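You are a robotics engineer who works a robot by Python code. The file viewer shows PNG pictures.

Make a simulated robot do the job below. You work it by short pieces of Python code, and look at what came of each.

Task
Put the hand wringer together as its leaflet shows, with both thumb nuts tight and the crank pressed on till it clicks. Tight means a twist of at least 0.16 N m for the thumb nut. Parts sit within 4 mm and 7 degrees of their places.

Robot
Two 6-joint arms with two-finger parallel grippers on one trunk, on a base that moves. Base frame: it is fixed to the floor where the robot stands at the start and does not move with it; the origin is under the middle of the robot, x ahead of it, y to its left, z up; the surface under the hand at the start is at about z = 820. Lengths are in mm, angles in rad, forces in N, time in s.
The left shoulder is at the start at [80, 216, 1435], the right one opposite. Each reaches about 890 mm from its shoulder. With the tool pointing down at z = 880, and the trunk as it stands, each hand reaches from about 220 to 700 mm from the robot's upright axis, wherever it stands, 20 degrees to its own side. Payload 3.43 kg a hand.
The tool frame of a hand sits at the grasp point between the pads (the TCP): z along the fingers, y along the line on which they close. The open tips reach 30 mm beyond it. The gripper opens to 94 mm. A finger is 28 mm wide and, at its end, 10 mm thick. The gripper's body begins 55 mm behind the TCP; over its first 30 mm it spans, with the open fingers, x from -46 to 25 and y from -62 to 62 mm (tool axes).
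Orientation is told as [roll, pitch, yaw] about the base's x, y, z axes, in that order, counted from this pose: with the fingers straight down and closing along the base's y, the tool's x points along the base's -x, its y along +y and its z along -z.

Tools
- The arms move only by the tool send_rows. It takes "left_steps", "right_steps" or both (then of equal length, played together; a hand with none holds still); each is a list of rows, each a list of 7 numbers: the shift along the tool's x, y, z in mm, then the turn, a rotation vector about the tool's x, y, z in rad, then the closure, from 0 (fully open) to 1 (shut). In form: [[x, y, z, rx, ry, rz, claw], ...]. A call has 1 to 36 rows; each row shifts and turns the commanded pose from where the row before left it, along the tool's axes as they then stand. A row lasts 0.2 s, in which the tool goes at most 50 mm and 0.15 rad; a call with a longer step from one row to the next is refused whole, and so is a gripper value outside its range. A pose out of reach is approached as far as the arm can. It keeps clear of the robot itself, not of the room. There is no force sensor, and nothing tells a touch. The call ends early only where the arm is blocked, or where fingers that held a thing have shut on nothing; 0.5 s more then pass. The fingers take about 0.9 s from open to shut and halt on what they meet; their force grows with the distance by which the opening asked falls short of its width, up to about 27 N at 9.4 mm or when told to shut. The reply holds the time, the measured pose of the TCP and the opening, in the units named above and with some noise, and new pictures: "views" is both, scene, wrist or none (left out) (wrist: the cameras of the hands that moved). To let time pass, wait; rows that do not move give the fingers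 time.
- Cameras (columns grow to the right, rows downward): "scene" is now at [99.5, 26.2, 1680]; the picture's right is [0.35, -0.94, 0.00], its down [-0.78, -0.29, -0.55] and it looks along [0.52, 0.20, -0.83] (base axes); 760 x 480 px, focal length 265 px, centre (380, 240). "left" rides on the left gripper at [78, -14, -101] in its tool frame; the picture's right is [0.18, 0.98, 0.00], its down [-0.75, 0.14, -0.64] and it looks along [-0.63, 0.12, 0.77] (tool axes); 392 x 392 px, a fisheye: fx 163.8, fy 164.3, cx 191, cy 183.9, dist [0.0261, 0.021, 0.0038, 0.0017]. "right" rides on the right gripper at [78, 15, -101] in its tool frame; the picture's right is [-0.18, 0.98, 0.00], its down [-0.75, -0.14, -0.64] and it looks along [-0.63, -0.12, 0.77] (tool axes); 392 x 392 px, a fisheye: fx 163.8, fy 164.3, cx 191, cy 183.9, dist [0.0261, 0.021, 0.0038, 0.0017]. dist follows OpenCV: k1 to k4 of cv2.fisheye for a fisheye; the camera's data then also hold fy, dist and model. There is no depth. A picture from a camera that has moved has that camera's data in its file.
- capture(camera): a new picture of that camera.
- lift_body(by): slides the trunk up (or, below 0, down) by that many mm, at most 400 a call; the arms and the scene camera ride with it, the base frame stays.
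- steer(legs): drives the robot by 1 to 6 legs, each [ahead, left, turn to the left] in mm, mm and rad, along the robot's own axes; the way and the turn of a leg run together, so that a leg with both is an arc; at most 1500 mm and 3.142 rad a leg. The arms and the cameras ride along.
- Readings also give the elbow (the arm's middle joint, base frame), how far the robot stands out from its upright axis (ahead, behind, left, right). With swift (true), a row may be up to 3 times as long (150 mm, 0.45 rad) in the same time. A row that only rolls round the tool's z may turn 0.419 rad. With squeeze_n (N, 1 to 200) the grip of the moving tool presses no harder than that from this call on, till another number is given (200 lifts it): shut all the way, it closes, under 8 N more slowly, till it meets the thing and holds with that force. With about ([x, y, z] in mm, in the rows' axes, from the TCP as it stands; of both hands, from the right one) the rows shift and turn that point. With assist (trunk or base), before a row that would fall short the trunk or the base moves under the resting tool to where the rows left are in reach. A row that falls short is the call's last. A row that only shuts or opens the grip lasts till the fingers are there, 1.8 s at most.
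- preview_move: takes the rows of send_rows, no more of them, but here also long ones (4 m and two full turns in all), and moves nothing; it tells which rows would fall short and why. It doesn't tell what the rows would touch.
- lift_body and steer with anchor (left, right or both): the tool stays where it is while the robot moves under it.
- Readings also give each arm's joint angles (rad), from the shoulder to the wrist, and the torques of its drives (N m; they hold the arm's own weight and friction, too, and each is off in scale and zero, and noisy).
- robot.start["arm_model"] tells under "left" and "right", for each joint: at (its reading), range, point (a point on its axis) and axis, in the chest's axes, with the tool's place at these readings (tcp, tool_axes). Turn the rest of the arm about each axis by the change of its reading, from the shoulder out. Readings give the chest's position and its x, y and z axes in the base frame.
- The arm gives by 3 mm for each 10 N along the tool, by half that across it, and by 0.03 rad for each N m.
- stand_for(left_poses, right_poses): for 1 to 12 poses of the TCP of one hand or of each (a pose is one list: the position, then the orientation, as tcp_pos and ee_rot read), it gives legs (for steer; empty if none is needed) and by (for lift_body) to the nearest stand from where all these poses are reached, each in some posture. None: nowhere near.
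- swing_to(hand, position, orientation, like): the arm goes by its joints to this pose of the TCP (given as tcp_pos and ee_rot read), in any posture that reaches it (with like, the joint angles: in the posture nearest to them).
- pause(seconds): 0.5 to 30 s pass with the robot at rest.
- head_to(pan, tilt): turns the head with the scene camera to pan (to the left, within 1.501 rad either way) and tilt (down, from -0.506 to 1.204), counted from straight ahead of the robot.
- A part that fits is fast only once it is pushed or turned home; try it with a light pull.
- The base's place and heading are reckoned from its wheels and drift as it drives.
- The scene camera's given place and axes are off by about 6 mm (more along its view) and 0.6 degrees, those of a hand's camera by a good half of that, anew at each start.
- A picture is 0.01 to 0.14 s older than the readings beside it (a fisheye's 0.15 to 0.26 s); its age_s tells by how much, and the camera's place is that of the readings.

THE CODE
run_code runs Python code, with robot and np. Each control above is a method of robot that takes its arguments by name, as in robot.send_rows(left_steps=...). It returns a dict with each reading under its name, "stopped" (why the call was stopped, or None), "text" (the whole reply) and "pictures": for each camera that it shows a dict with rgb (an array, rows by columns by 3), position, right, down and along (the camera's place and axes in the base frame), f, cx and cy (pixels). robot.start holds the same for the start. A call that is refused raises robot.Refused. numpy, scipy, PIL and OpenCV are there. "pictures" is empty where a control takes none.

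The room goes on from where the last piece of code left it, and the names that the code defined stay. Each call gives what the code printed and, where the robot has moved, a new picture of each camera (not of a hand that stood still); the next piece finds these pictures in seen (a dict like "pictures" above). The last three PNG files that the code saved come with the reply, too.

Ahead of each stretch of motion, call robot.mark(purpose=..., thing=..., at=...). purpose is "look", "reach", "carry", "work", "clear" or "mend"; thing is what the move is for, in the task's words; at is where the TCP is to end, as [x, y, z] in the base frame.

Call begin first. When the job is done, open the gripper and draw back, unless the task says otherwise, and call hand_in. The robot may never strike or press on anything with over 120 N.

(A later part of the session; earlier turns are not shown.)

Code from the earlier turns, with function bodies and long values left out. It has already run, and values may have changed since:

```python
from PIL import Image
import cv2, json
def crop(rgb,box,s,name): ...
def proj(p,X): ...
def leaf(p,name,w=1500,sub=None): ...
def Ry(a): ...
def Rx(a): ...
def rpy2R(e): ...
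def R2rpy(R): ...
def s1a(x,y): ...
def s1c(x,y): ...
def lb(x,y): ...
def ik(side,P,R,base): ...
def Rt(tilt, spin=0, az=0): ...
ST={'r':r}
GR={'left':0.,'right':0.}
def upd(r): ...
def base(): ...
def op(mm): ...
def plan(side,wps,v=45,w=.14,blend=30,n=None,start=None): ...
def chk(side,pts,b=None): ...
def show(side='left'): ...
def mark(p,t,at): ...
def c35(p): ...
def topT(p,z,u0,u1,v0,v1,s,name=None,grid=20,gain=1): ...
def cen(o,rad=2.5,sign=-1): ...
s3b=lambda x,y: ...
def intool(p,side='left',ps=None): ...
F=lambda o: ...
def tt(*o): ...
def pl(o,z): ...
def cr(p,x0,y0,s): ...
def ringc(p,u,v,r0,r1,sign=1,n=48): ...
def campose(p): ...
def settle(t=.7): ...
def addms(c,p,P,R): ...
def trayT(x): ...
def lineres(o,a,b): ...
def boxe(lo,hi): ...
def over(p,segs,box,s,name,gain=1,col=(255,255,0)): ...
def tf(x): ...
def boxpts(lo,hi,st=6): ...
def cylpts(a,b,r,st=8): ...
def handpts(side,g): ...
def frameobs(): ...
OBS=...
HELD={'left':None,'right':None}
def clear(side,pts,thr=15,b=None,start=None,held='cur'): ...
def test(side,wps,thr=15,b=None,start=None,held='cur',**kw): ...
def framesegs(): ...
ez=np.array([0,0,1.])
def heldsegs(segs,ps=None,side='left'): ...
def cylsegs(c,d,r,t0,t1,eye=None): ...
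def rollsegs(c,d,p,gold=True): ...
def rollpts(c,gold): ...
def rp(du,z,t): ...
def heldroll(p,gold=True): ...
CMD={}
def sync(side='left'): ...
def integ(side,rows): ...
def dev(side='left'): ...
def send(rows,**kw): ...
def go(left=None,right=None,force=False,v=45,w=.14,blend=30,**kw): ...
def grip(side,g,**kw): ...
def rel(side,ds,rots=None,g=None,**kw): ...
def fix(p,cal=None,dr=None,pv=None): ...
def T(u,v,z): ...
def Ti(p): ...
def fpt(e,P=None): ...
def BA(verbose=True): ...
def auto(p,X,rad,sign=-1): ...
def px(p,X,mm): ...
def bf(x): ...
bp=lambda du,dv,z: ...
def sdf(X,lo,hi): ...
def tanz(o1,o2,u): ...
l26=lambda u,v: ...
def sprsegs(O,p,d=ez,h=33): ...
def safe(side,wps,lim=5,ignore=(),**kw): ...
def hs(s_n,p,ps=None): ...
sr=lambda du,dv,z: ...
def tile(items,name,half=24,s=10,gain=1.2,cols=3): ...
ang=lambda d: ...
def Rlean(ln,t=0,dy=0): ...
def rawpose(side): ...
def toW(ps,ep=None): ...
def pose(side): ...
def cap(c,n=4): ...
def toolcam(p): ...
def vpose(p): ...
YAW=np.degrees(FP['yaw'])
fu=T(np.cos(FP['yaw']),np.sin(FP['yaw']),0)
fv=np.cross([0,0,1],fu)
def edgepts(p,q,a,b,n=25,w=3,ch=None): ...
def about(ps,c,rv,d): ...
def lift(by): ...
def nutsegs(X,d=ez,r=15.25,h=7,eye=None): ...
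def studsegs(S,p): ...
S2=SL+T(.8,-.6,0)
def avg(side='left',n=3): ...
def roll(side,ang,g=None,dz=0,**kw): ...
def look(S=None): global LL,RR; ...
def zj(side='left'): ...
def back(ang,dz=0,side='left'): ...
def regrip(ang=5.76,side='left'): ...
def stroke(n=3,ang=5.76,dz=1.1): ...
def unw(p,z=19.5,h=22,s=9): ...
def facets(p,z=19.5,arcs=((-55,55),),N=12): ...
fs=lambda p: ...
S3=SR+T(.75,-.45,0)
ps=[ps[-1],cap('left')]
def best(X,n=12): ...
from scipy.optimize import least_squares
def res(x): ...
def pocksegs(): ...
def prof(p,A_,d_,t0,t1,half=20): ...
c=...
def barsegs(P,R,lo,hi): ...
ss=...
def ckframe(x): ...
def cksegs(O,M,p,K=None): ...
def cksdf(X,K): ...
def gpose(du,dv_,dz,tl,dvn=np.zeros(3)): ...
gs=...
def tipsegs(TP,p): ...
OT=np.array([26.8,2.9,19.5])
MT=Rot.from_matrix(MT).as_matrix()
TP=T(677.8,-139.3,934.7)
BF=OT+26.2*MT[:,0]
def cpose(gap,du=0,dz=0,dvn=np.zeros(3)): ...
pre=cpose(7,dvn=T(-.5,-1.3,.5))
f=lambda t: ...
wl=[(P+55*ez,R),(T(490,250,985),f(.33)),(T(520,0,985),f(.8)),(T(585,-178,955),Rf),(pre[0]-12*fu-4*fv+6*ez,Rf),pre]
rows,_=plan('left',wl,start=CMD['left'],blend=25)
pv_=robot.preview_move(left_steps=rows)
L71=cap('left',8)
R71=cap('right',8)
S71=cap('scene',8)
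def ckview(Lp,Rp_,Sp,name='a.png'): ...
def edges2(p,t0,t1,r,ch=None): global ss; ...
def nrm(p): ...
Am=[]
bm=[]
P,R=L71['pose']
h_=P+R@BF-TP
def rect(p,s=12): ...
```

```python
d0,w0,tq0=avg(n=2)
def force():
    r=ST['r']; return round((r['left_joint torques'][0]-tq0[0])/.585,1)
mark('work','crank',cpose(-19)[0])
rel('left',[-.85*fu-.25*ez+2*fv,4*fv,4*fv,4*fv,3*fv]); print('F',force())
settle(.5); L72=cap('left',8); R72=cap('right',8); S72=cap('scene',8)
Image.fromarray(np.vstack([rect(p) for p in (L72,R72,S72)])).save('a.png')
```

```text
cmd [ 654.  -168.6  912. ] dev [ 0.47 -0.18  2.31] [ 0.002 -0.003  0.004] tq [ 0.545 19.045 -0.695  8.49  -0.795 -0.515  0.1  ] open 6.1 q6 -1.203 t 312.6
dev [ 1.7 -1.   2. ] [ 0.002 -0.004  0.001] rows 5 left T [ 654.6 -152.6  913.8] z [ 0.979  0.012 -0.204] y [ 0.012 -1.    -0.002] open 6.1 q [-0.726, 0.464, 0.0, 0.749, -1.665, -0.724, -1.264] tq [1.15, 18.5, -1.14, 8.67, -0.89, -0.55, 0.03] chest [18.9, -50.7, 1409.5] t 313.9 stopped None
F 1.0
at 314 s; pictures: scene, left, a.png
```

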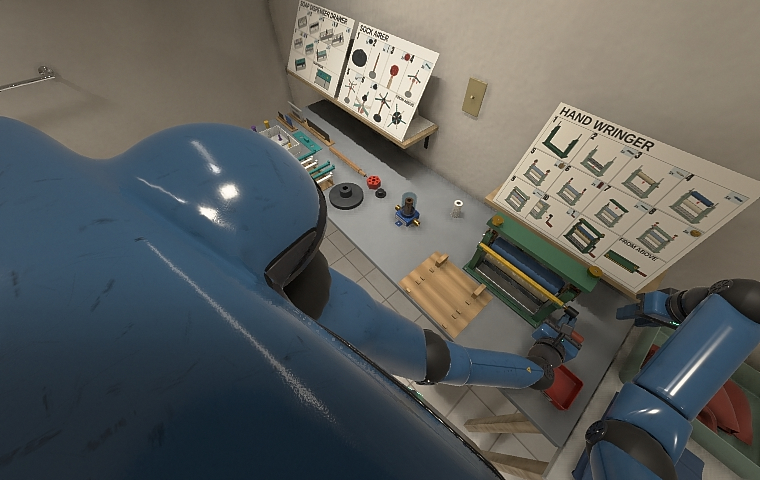

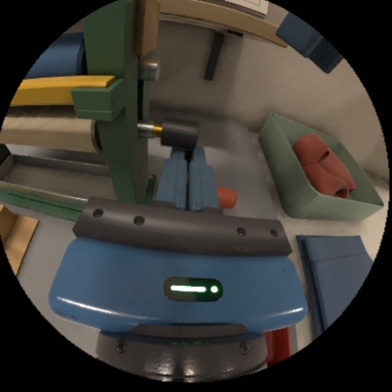

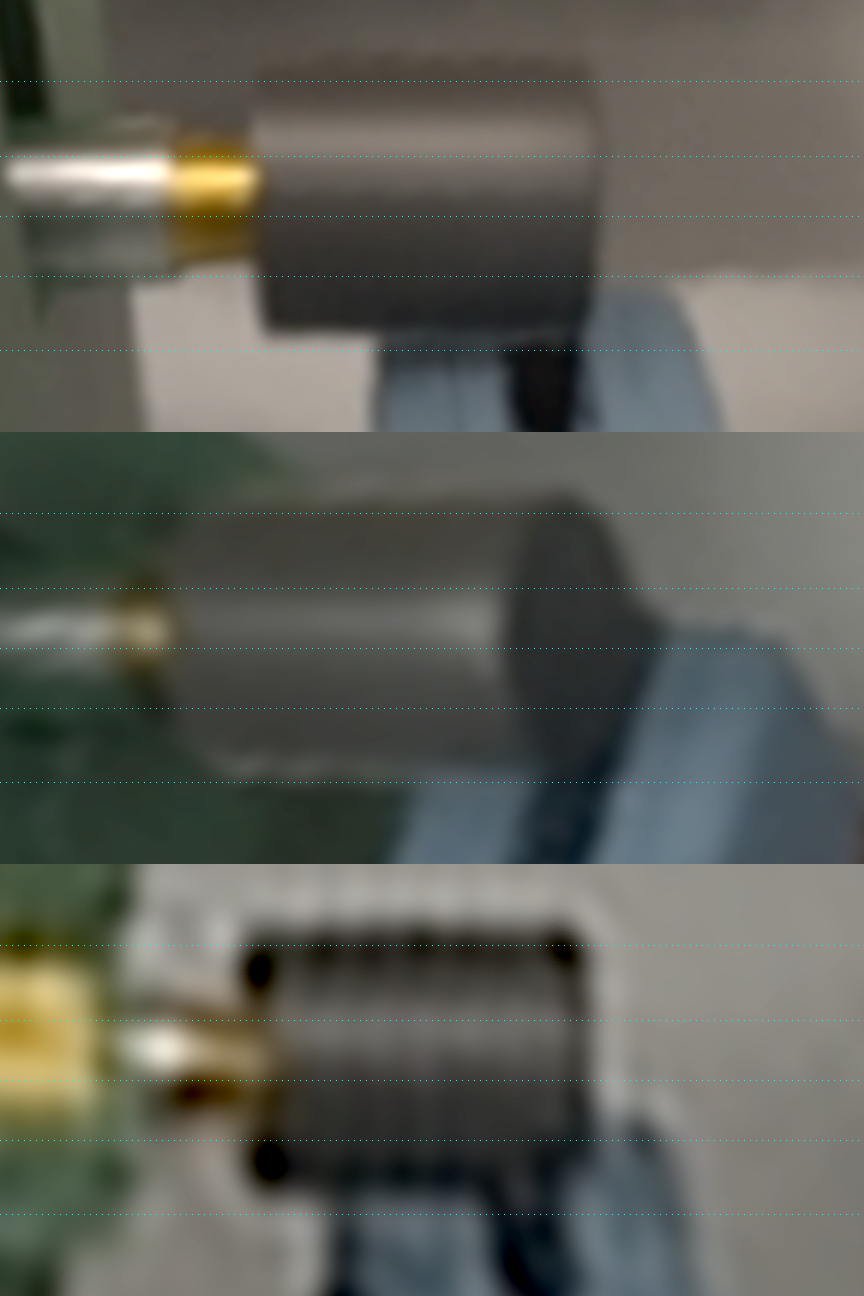

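```python
log=[]; pics_=[]
for i,st_ in enumerate((4,2,2,2,2)):
    r=rel('left',[st_*fv]); F_=force(); log.append((round(Ti(CMD['left'][0])[1],1),round(Ti(pose('left')[0])[1],1),F_,r['left_opening'])); pics_.append(cap('left',4))
    if F_>24 or r['stopped']: break
print(np.array(log))
Image.fromarray(np.vstack([rect(p,8) for p in pics_])).save('a.png')
```

```text
dev [ 0.8 -0.7  2.6] [ 0.001 -0.001  0.004] rows 1 left T [ 653.7 -148.2  914.4] z [ 0.978  0.014 -0.207] y [ 0.014 -1.    -0.001] open 6.1 q [-0.719, 0.452, 0.0, 0.77, -1.656, -0.716, -1.276] tq [0.44, 19.14, -0.84, 8.63, -1.0, -0.64, 0.15] chest [18.8, -50.8, 1409.5] t 314.9 stopped None
dev [ 1.8 -1.5  0.9] [ 0.001 -0.001  0.004] rows 1 left T [ 654.6 -147.   912.7] z [ 0.978  0.014 -0.207] y [ 0.014 -1.    -0.001] open 6.1 q [-0.717, 0.449, 0.0, 0.777, -1.655, -0.714, -1.279] tq [1.42, 19.19, -0.76, 9.71, -1.24, -0.74, 0.04] chest [18.6, -49.7, 1409.4] t 315.4 stopped None
dev [ 0.6 -1.6  1.7] [ 0.003 -0.002 -0.001] rows 1 left T [ 653.4 -145.2  913.5] z [ 0.978  0.01  -0.206] y [ 0.01  -1.    -0.003] open 6.1 q [-0.714, 0.442, 0.0, 0.787, -1.653, -0.707, -1.288] tq [2.69, 18.51, -1.01, 9.08, -0.93, -1.11, 0.12] chest [18.6, -50.1, 1409.4] t 315.8 stopped None
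dev [ 0.4 -3.2  1.7] [ 0.005 -0.003 -0.005] rows 1 left T [ 653.3 -144.8  913.5] z [ 0.979  0.006 -0.205] y [ 0.006 -1.    -0.005] open 6.1 q [-0.712, 0.435, 0.0, 0.799, -1.648, -0.702, -1.297] tq [4.26, 16.35, -0.83, 8.26, -0.69, -1.79, 0.22] chest [19.4, -50.4, 1408.6] t 316.2 stopped None
dev [ 0.6 -3.7 -0.1] [ 0.     0.    -0.005] rows 1 left T [ 653.4 -143.3  911.7] z [ 0.978  0.005 -0.208] y [ 0.005 -1.    -0.   ] open 6.2 q [-0.709, 0.431, 0.0, 0.803, -1.649, -0.698, -1.292] tq [4.26, 16.8, -1.01, 8.57, -0.83, -2.13, 0.03] chest [19.8, -52.9, 1407.4] t 316.9 stopped None
[[-147.6 -148.2   -0.2    6.1]
 [-145.6 -147.     1.5    6.1]
 [-143.6 -145.2    3.7    6.1]
 [-141.6 -144.8    6.4    6.1]
 [-139.6 -143.3    6.4    6.2]]
at 317 s; pictures: scene, left, a.png
```

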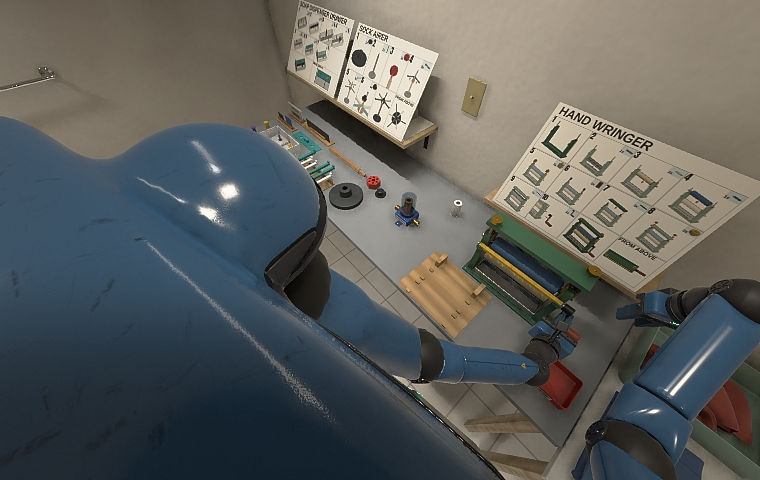

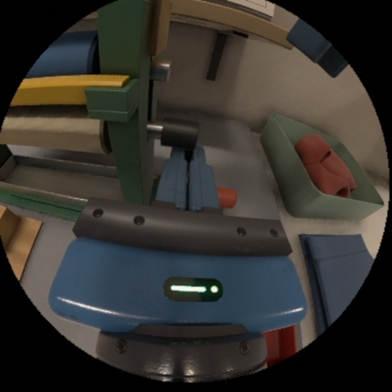

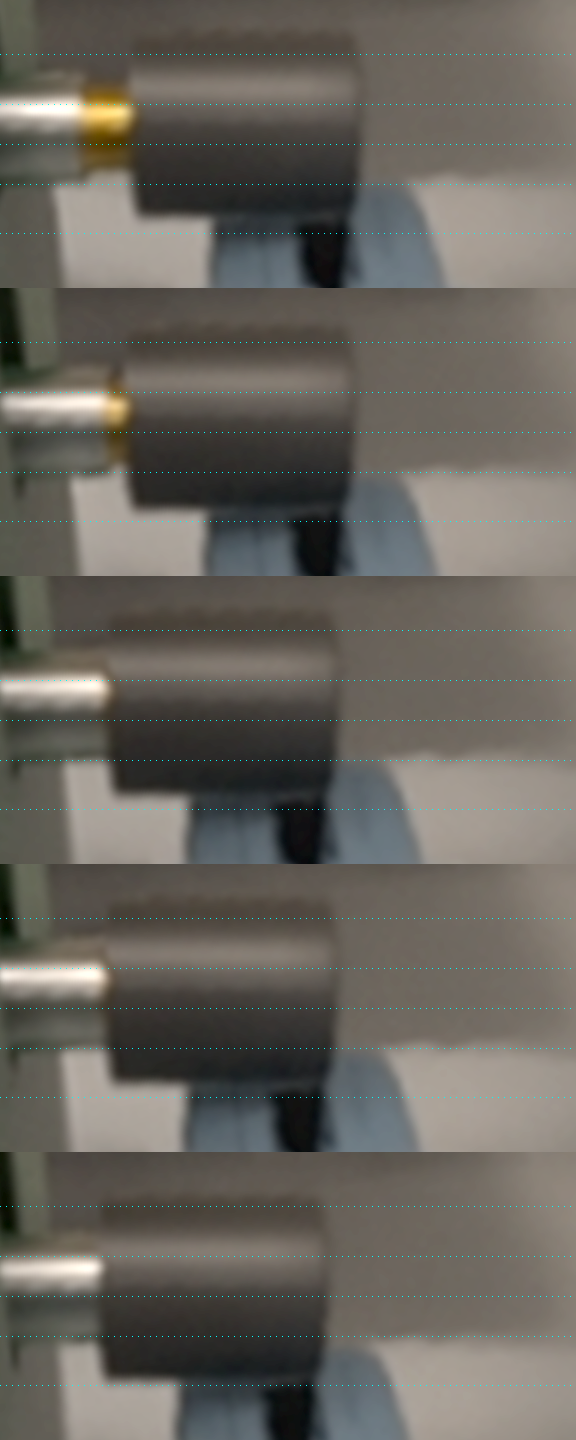

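```python
pics_=[pics_[-1]]
for i,st_ in enumerate((2,2,2,2)):
    r=rel('left',[st_*fv]); F_=force(); F5=(tq0[5]-r['left_joint torques'][5])/.225; log.append((round(Ti(CMD['left'][0])[1],1),round(Ti(pose('left')[0])[1],1),F_,r['left_opening'])); print('   F',F_,round(F5,1))
    if max(F_,F5)>21 or r['stopped'] or r['left_opening']>7.5: break
avg(n=1); pics_.append(cap('left',8)); L73=pics_[-1]; R73=cap('right',8); S73=cap('scene',8)
print(np.array(log))
Image.fromarray(np.vstack([rect(p,10) for p in pics_+[R73,S73]])).save('a.png')
```

```text
dev [ 0.6 -5.3 -0.1] [ 0.     0.    -0.006] rows 1 left T [ 653.4 -142.9  911.7] z [ 0.978  0.004 -0.208] y [ 0.004 -1.    -0.   ] open 6.2 q [-0.707, 0.426, 0.0, 0.812, -1.644, -0.693, -1.299] tq [6.16, 15.01, -0.47, 8.66, -0.74, -2.77, 0.06] chest [20.2, -53.2, 1407.4] t 317.4 stopped None
   F 9.6 10.0
dev [ 0.5 -7.2 -0.1] [-0.     0.001 -0.01 ] rows 1 left T [ 653.3 -142.8  911.7] z [ 0.978  0.    -0.209] y [ 0. -1.  0.] open 6.2 q [-0.705, 0.422, 0.0, 0.819, -1.642, -0.689, -1.302] tq [8.54, 14.77, -0.99, 8.51, -0.92, -3.52, 0.06] chest [19.9, -52.7, 1408.4] t 317.9 stopped None
   F 13.7 13.4
dev [ 1.3 -9.2  1. ] [-0.     0.001 -0.014] rows 1 left T [ 654.1 -142.7  912.8] z [ 0.978 -0.004 -0.209] y [-0.004 -1.     0.   ] open 6.2 q [-0.705, 0.419, 0.0, 0.826, -1.641, -0.684, -1.306] tq [9.74, 13.99, -0.58, 8.71, -0.84, -4.04, 0.05] chest [20.3, -53.0, 1408.4] t 318.3 stopped None
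   F 15.7 15.7
dev [  1.3 -10.9   1. ] [-0.001 -0.001 -0.021] rows 1 left T [ 654.  -142.4  912.8] z [ 0.978 -0.011 -0.207] y [-0.011 -1.     0.001] open 6.2 q [-0.7, 0.412, 0.0, 0.84, -1.635, -0.675, -1.314] tq [11.66, 13.44, -0.82, 8.9, -0.81, -4.84, 0.01] chest [20.5, -54.4, 1409.1] t 318.9 stopped None
   F 19.0 19.2
cmd [ 652.7 -131.6  911.8] dev [  1.3  -10.87   1.01] [-0.001 -0.001 -0.021] tq [11.95 13.43 -0.92  8.77 -0.83 -5.18  0.03] open 6.2 q6 -1.312 t 319.4
[[-147.6 -148.2   -0.2    6.1]
 [-145.6 -147.     1.5    6.1]
 [-143.6 -145.2    3.7    6.1]
 [-141.6 -144.8    6.4    6.1]
 [-139.6 -143.3    6.4    6.2]
 [-137.6 -142.9    9.6    6.2]
 [-135.6 -142.8   13.7    6.2]
 [-133.6 -142.7   15.7    6.2]
 [-131.6 -142.4   19.     6.2]]
at 319 s; pictures: scene, a.png
```

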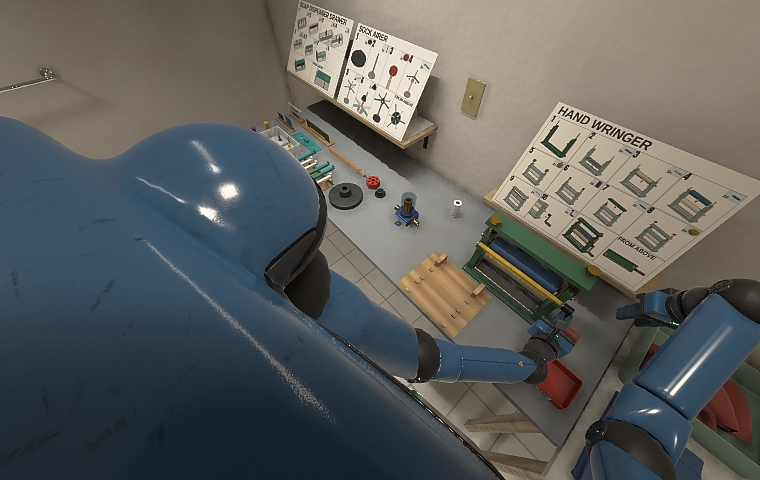

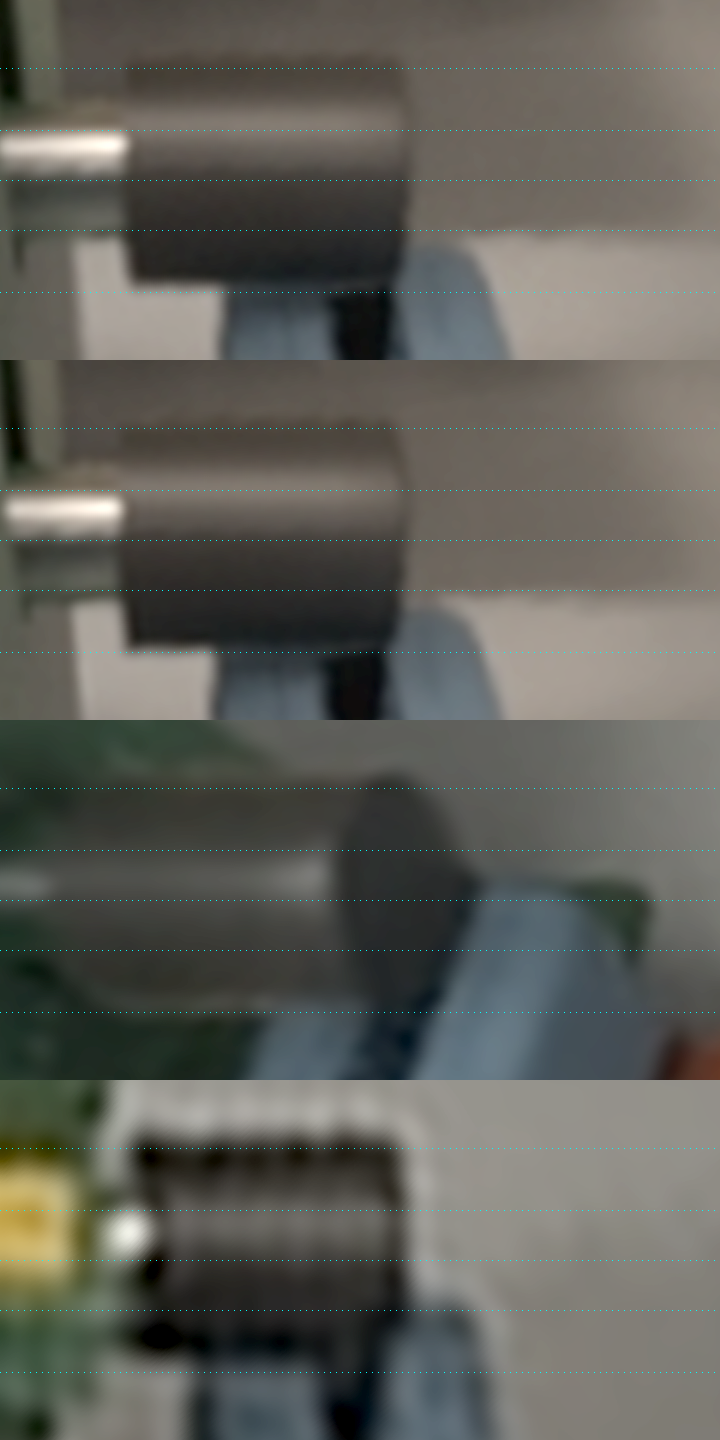

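```python
rel('left',[-5*fv,-5*fv,-3.5*fv,-2.2*fv]); d,w_,tq=avg(n=1); print('F',force(),(tq0[5]-tq[5])/.225)
L74=cap('left',8); R74=cap('right',8); S74=cap('scene',8)
Image.fromarray(np.vstack([rect(p,10) for p in [L73,L74,R74,S74]])).save('a.png')
```

```text
dev [1.2 4.1 0.9] [ 0.001 -0.005  0.004] rows 4 left T [ 654.1 -143.1  912.7] z [ 0.979  0.014 -0.203] y [ 0.014 -1.    -0.001] open 6.1 q [-0.717, 0.447, 0.0, 0.777, -1.658, -0.714, -1.276] tq [-0.3, 20.31, -0.91, 9.02, -1.14, -0.28, 0.07] chest [18.6, -49.1, 1408.5] t 320.4 stopped None
cmd [ 652.9 -147.3  911.8] dev [1.15 4.02 0.91] [ 0.001 -0.003  0.009] tq [-1.87 20.97 -0.68  9.19 -1.17  0.51  0.02] open 6.1 q6 -1.272 t 320.9
F -4.1 -4.555555555555555
at 321 s; pictures: scene, right, a.png
```

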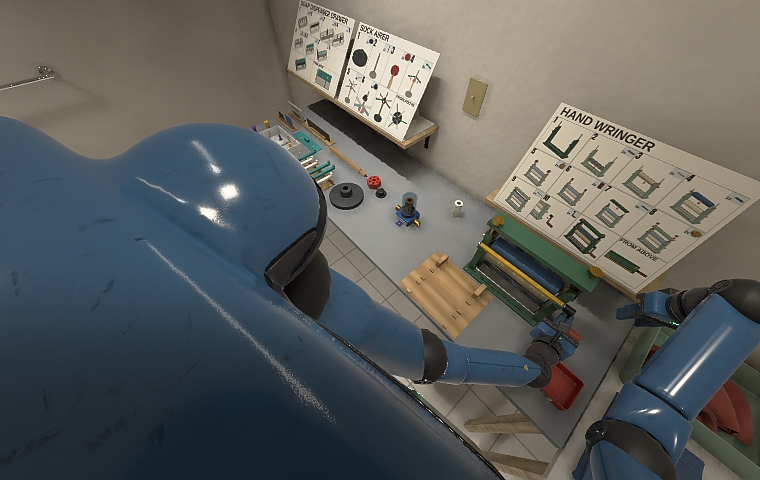

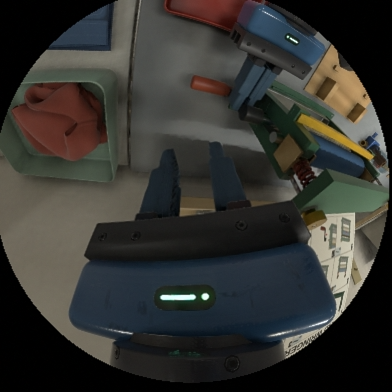

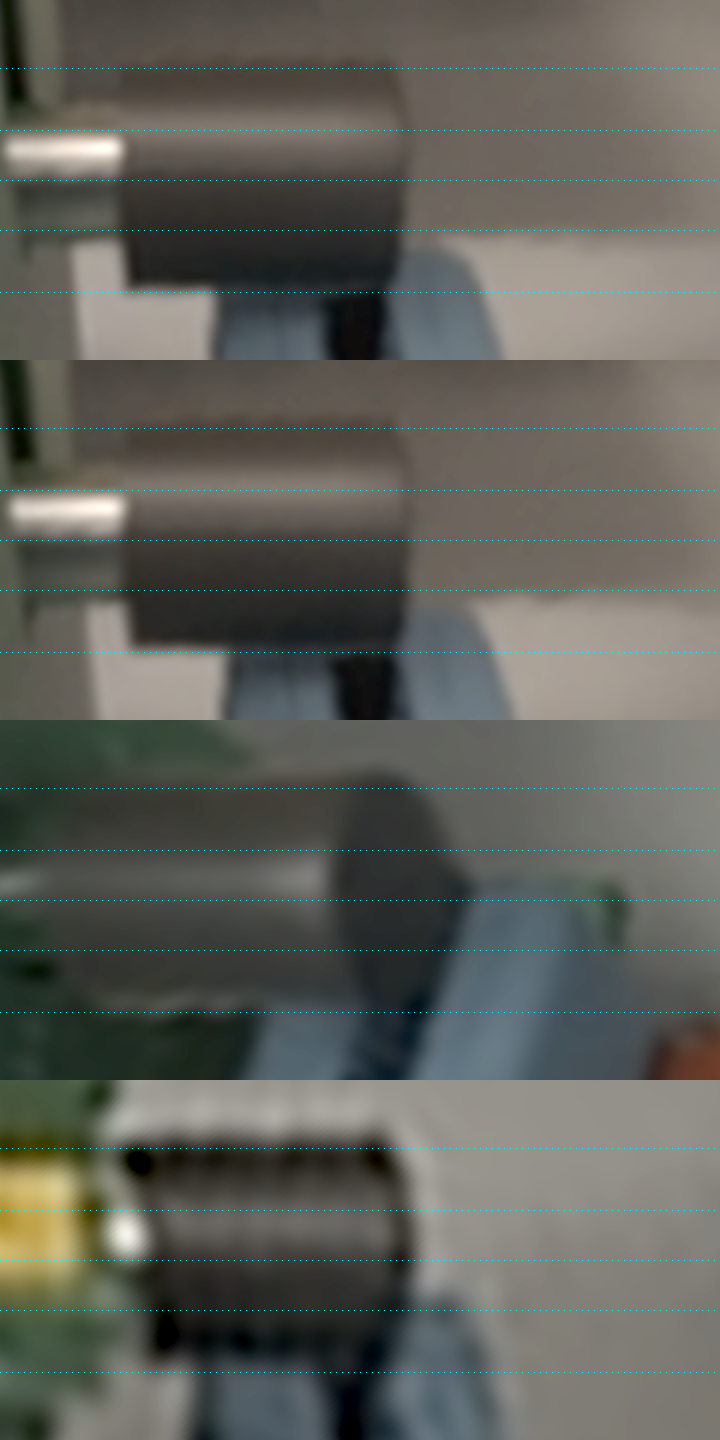

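```python
def rect2(p,s=10):
    q=fix(p); n2=nrm(p); n=n2[0]*fu+n2[1]*ez; yy,xx=np.mgrid[18:-26:-1/s,100:-20:-1/s]; uv=proj(q,TP+xx[...,None]*fv+yy[...,None]*n).astype(np.float32)
    im=cv2.remap(p['rgb'],uv[...,0],uv[...,1],cv2.INTER_LANCZOS4); im=np.clip(255*(im/200.)**(1/1.5),0,255).astype(np.uint8); im[::8,::10*s]=(0,255,255); return im
Image.fromarray(np.vstack([rect2(p) for p in (L72,L73,L74)])).save('a.png')
def dif(a,b,box,s):
    A_=a['rgb'].astype(float);B_=b['rgb'].astype(float); x0,y0,x1,y1=box; A_=A_[y0:y1,x0:x1];B_=B_[y0:y1,x0:x1]
    return cv2.resize(np.hstack([A_*1.4,B_*1.4,128+3*(B_-A_)]).clip(0,255).astype(np.uint8),None,fx=s,fy=s,interpolation=cv2.INTER_CUBIC)
Image.fromarray(dif(S72,S74,(470,215,600,335),4)).save('b.png')
```

```text
at 321 s; pictures: a.png, b.png
```

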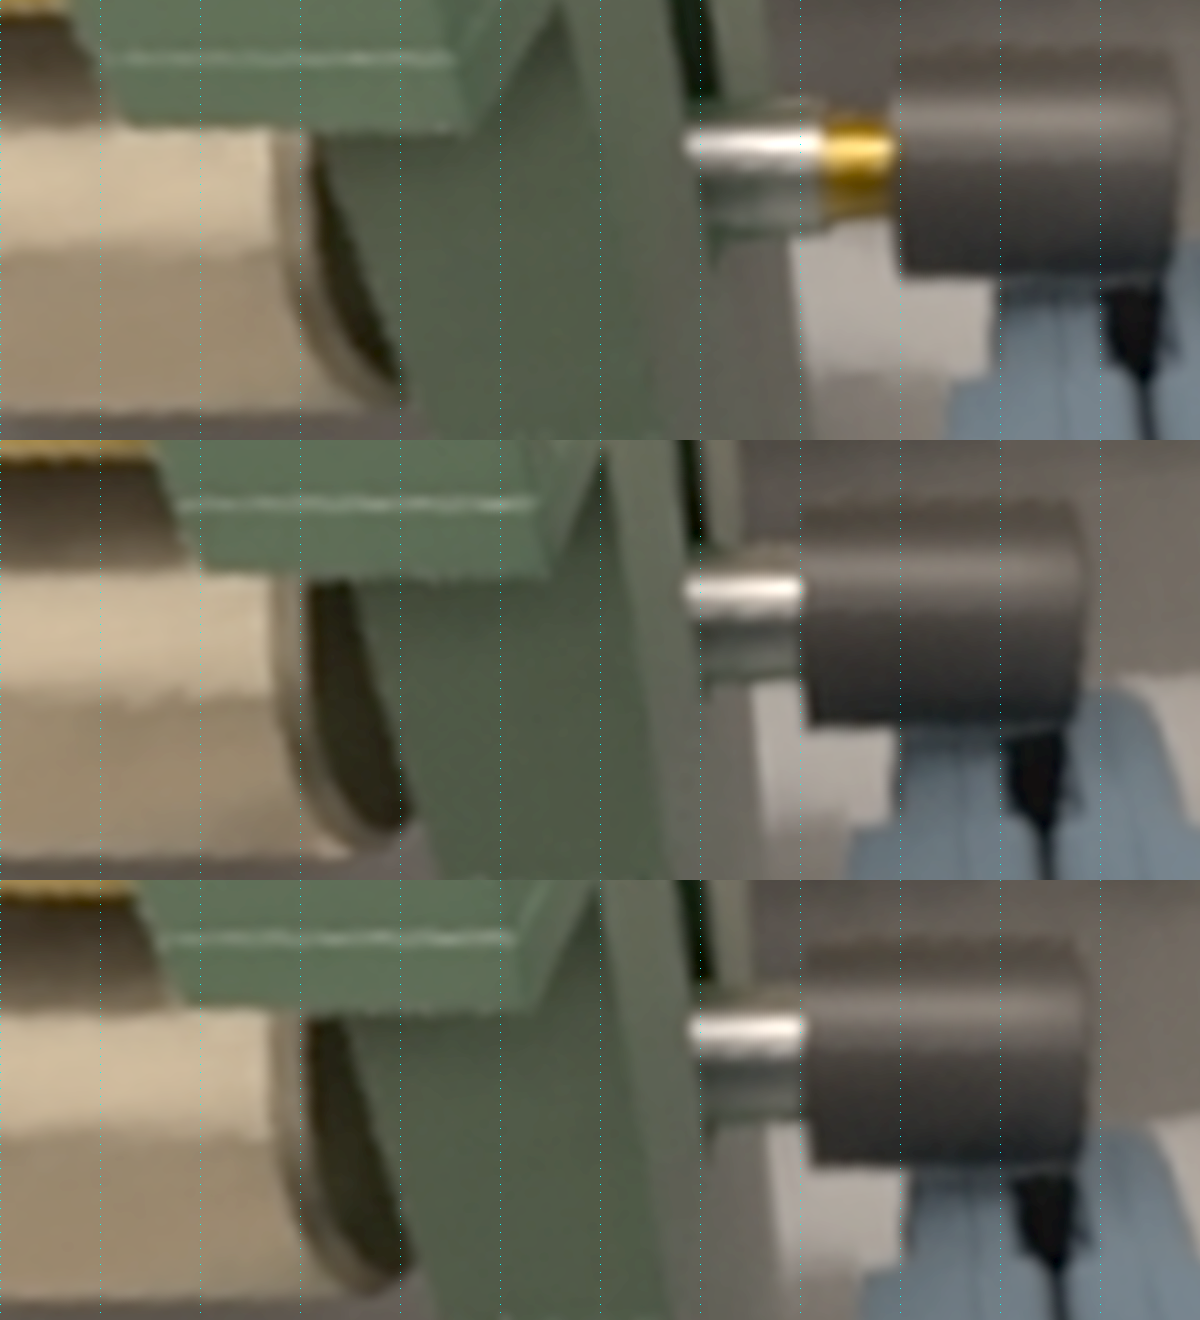

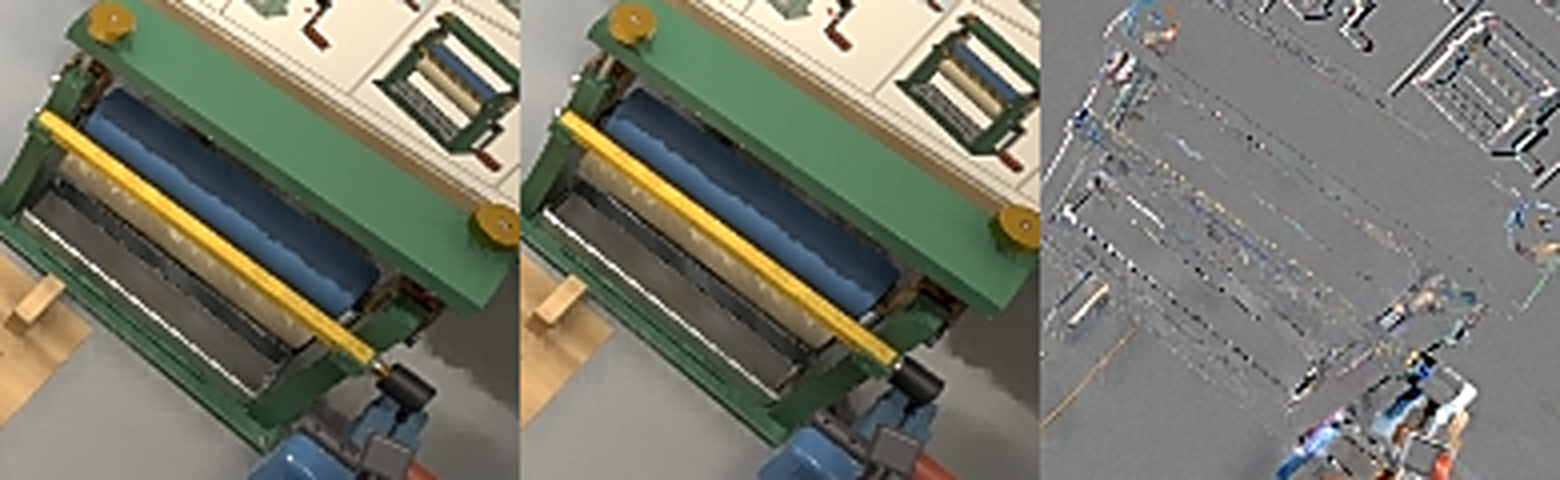

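```python
HELD['left']=None; OBS.pop('pin',None); OBS['hub']=([666,-147,924],[689,-119,946]); OBS['handle']=([666,-212,840],[690,-139,863]); OBS['carm']=([670,-146.5,860],[686,-139.5,925])
P,R=CMD['left']; P1=P+4*fv; g0=GR['left']; GR['left']=op(22); c0=CMD['left']; CMD['left']=(P1,R)
wl=[(P1-40*R[:,2]-2*R[:,0],R,op(22)),(T(545,-140,965),Rt(68,180,YAW),op(80))]
Pr,Rr=CMD['right']; wr=[(Pr+T(-45,-65,25),Rr,op(80))]
ok=safe('left',wl,3,ignore=('hub',),blend=15) and safe('right',wr,10); GR['left']=g0; CMD['left']=c0
if ok:
    mark('clear','crank',wl[-1][0])
    send({'left':[[*(R.T@(4*fv)).tolist(),0,0,0,1.0],[0,0,0,0,0,0,op(22)]]})
    go(wl,wr,blend=15,v=35); settle(1.5); L75=cap('left',8); R75=cap('right',8); S75=cap('scene',8)
    Mf=np.stack([fv,-ez,-fu],1); Of=TP+(19.3-26.2)*fv+.7*fu+.8*ez; X=Of-40*ez-20*fv
    tile([(p,X,cksegs(Of,Mf,p)) for p in (L75,R75,S75)],'a.png',50,5,1.5,3)
    crop(S75['rgb'],(440,170,680,370),5.5,'b.png')
```

```text
left reach (0.87, 0, 4) {('fingers', 'postR'): (6.3, 1), ('fingers', 'prongNR'): (6.2, 1), ('fingers', 'prongFR'): (15.5, 0), ('fingers', 'axleR'): (5.9, 0), ('fingers', 'hub'): (1.1, 0), ('fingers', 'carm'): (7.4, 0)}
right reach (0.044, 2, 3) {}
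dev [ 2.1 -0.5  0.8] [ 0.001 -0.003 -0.001] rows 2 left T [ 655.  -143.8  912.6] z [ 0.979  0.009 -0.205] y [ 0.009 -1.    -0.001] open 22.2 q [-0.71, 0.438, 0.0, 0.792, -1.655, -0.705, -1.286] tq [0.5, 16.8, -1.15, 7.98, -0.8, -0.43, 0.07] chest [18.4, -50.0, 1408.5] t 321.9 stopped None
dev [1.4 0.2 1.9] [-0.002 -0.003  0.005] rows 5 left T [ 546.4 -139.8  966.9] z [ 0.928  0.014 -0.372] y [ 0.015 -1.     0.002] open 80.3 q [-0.866, 0.129, 0.0, 1.522, -1.038, -0.976, -1.955] tq [0.44, 12.39, -0.74, 8.58, -0.91, 0.29, 0.08] chest [18.1, -50.3, 1408.5] t 323.4 stopped None
dev [ 0.1  1.3 -1.6] [ 0.001 -0.005  0.002] rows 5 right T [ 650.1 -288.7 1073.4] z [ 0.202  0.14  -0.969] y [-0.429  0.902  0.041] open 79.6 q [0.098, 0.59, 0.0, 1.564, 0.173, -1.958, -0.456] tq [0.95, 19.13, -0.57, 4.97, -0.08, 0.14, -0.03] chest [18.1, -50.3, 1408.5] t 323.4 stopped None
at 325 s; pictures: scene, right, left, a.png, b.png
```

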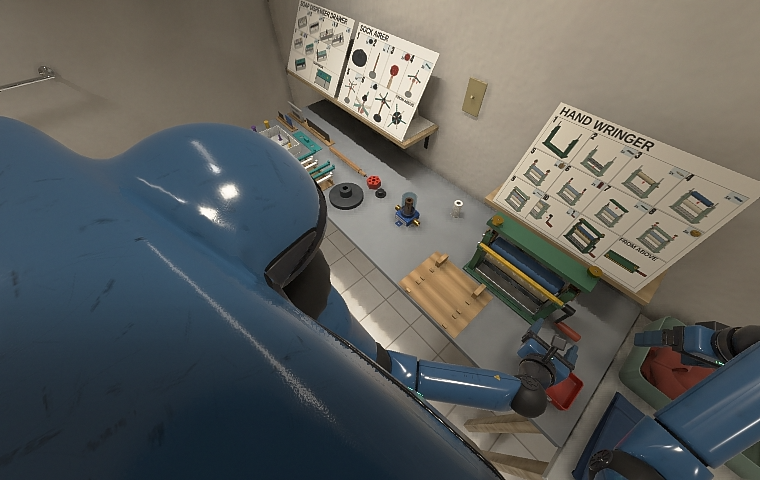

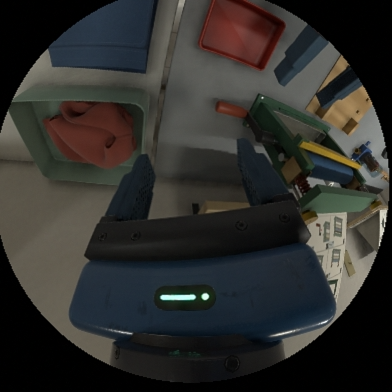

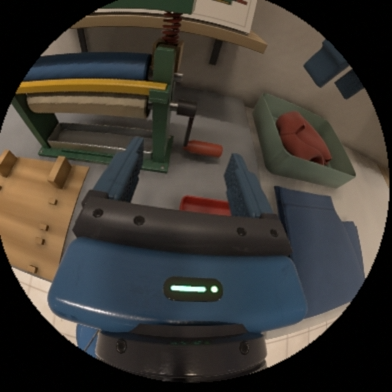

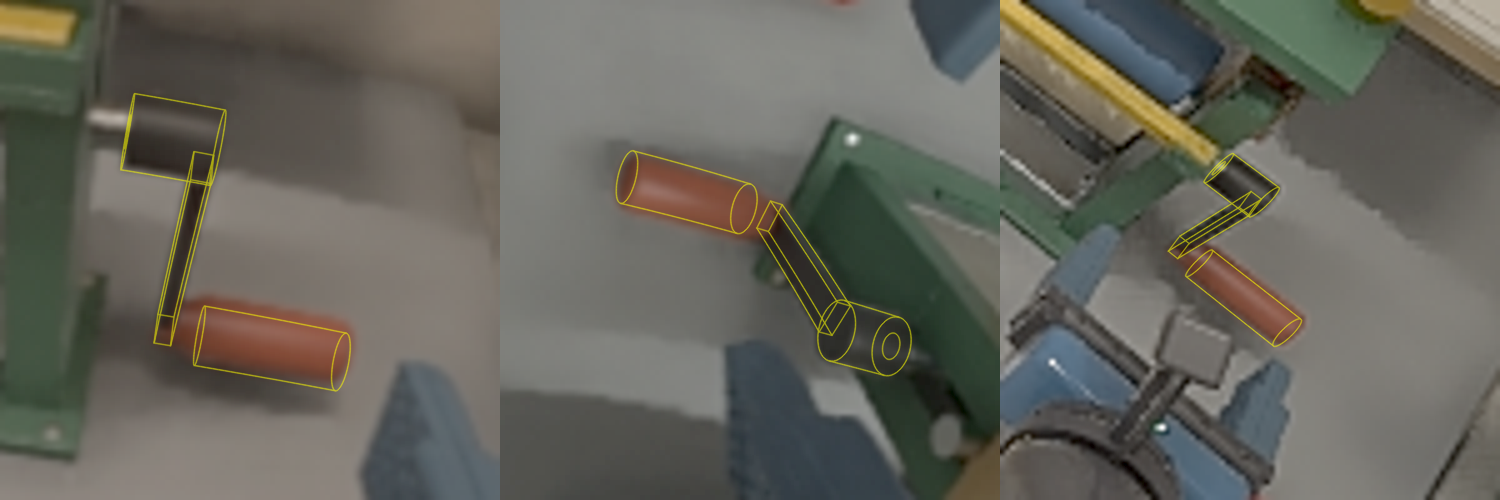

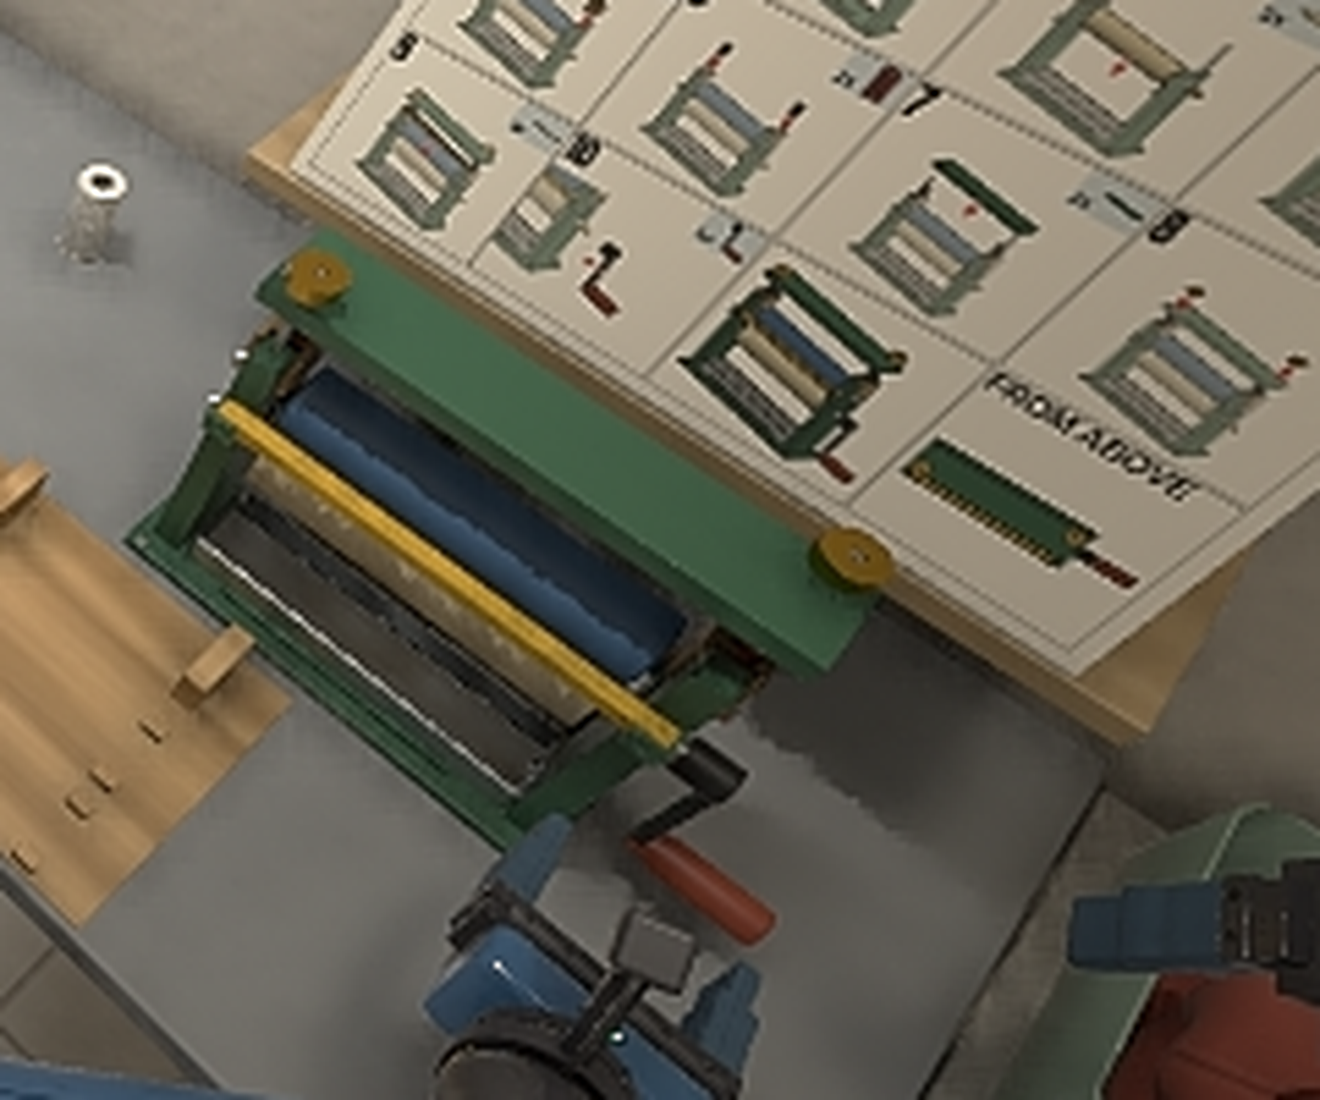

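```python
a_=leaf(fix(ps[-2]),'t.bmp',1300,(.5,.68,.75,.97)); im=a_.astype(np.float32); im=im+1.0*(im-cv2.GaussianBlur(im,(0,0),10)); LF=np.clip(255*(np.clip(im,0,255)/200)**(1/1.4),0,255).astype(np.uint8); Image.fromarray(LF).save('a.png')
over(L75,[],(10,0,240,185),6,'b.png',1.6)
```

```text
at 325 s; pictures: a.png, b.png
```

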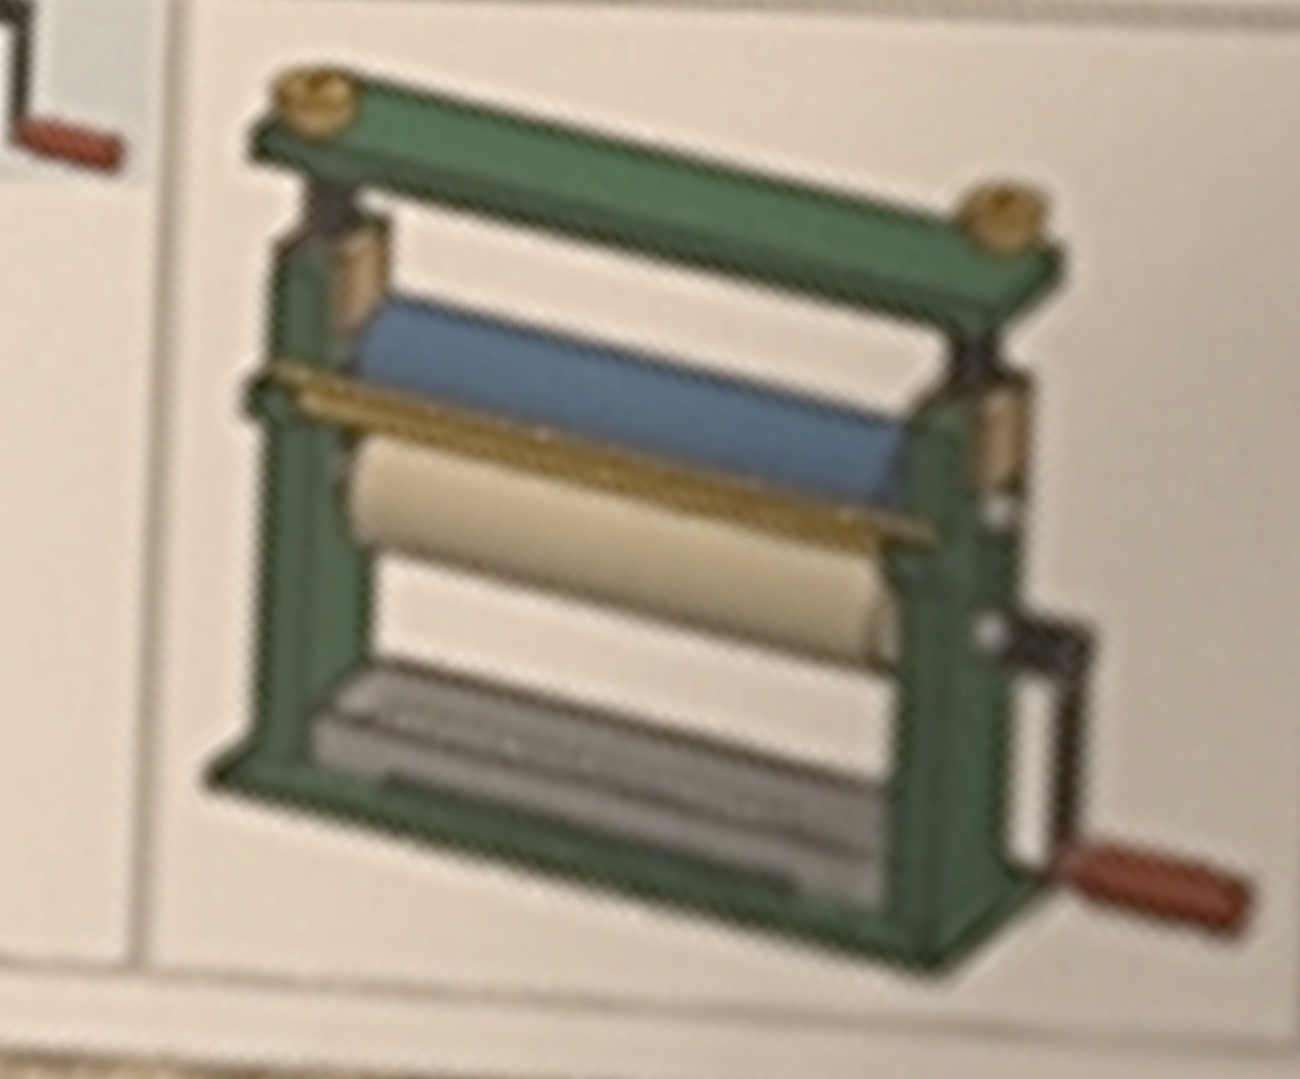

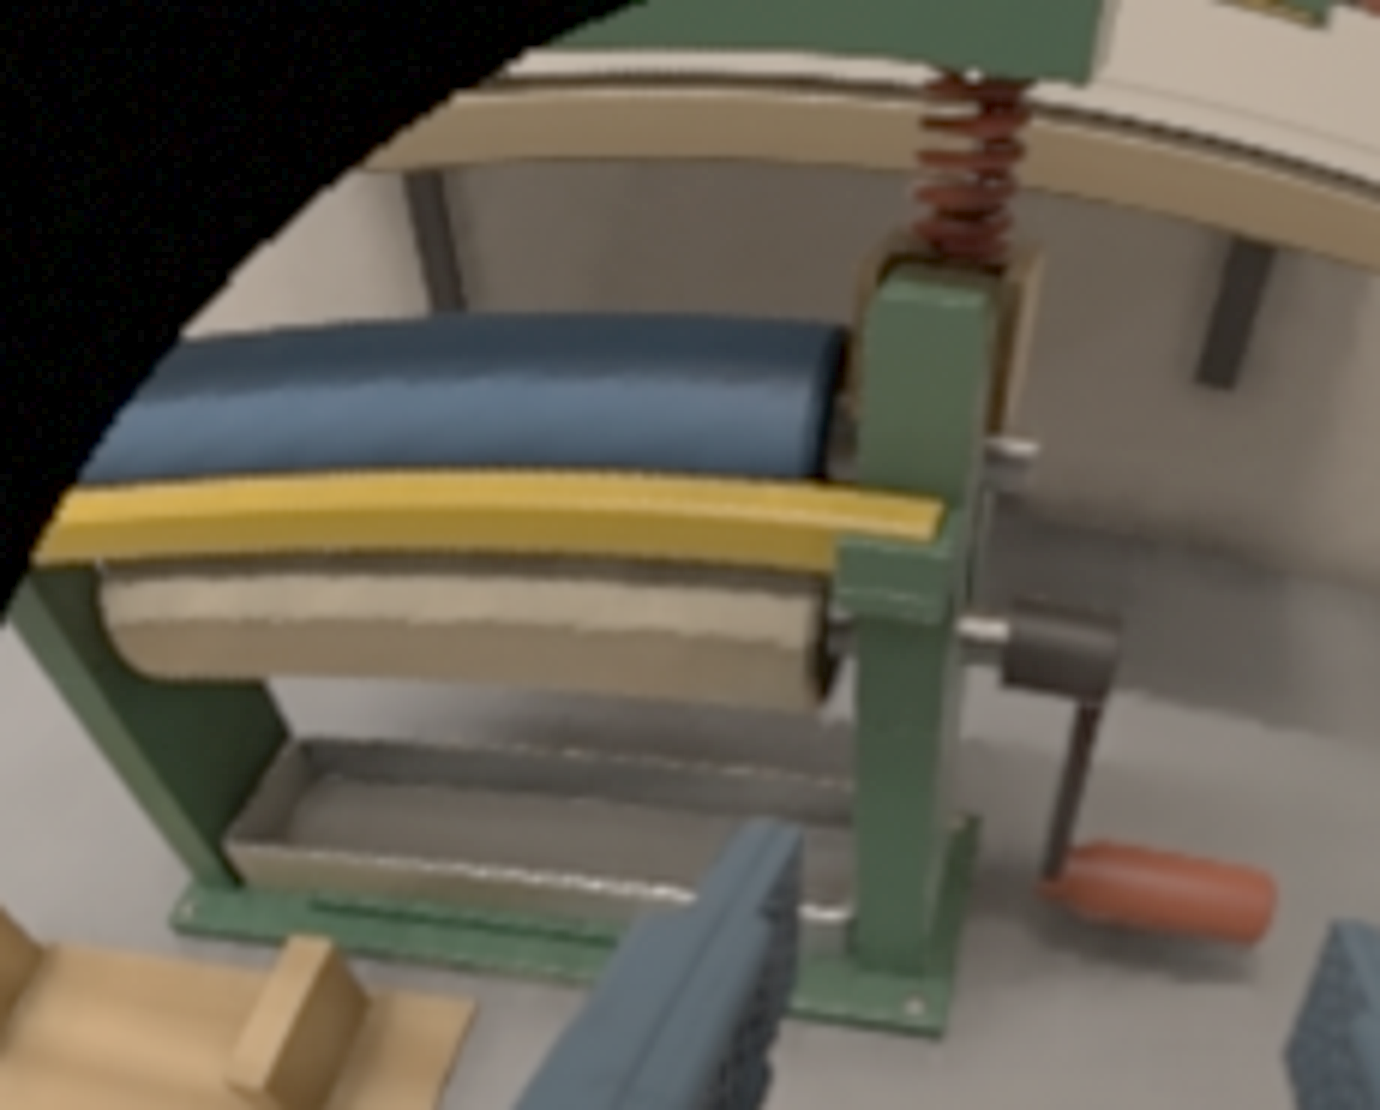

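```python
cp=[(fpt('-44,142,821'),(207,787)),(fpt('-44,-142,821'),(932,982)),(fpt('44,-142,821'),(1048,890)),(fpt('-hw,ho,zb'),(253,757)),(fpt('-hw,-ho,zb'),(932,940)),(fpt('-hw,ho,zt'),(278,245)),(fpt('-hw,-ho,zt'),(948,425)),(fpt('hw,-ho,zt'),(1028,375)),(fpt('hw,hi,zt'),(388,208)),(fpt('0,-145,983'),(1001,511))]
Xs=np.array([np.r_[(Ti(x)-[675,25,930])/100,1] for x,_ in cp]); uv=np.array([y for _,y in cp],float); Af=np.linalg.lstsq(Xs,uv,rcond=None)[0]
def pj(X,x):
    w=X@x[:8].reshape(4,2); return 600+(w-600)/(1+(w-600)@x[8:]/1e4)[:,None]
s_=least_squares(lambda x:np.r_[(pj(Xs,x)-uv).ravel(),x[8:]*3],np.r_[Af.ravel(),0,0]); print(s_.fun.round(0))
sg=[(T(*a),T(*b)) for a,b in boxe([646,-120,1061],[705,171,1075])]+nutsegs(S2,h=15)+nutsegs(S3,h=15)+gs[:12]+cksegs(Of,Mf,S75)
im=LF.copy()
for s in sg:
    X=np.array([np.r_[(Ti(x)-[675,25,930])/100,1] for x in s]); cv2.polylines(im,[np.int32(pj(X,s_.x))],False,(0,255,255),1,cv2.LINE_AA)
Image.fromarray(im).save('a.png')
```

```text
[ 1.  1.  2. -1. -2.  5. -2. -1. -2. -4. -4.  4. -2.  3. -7. -3.  5. -4.  9.  0.  0. -1.]
at 325 s; pictures: a.png
```

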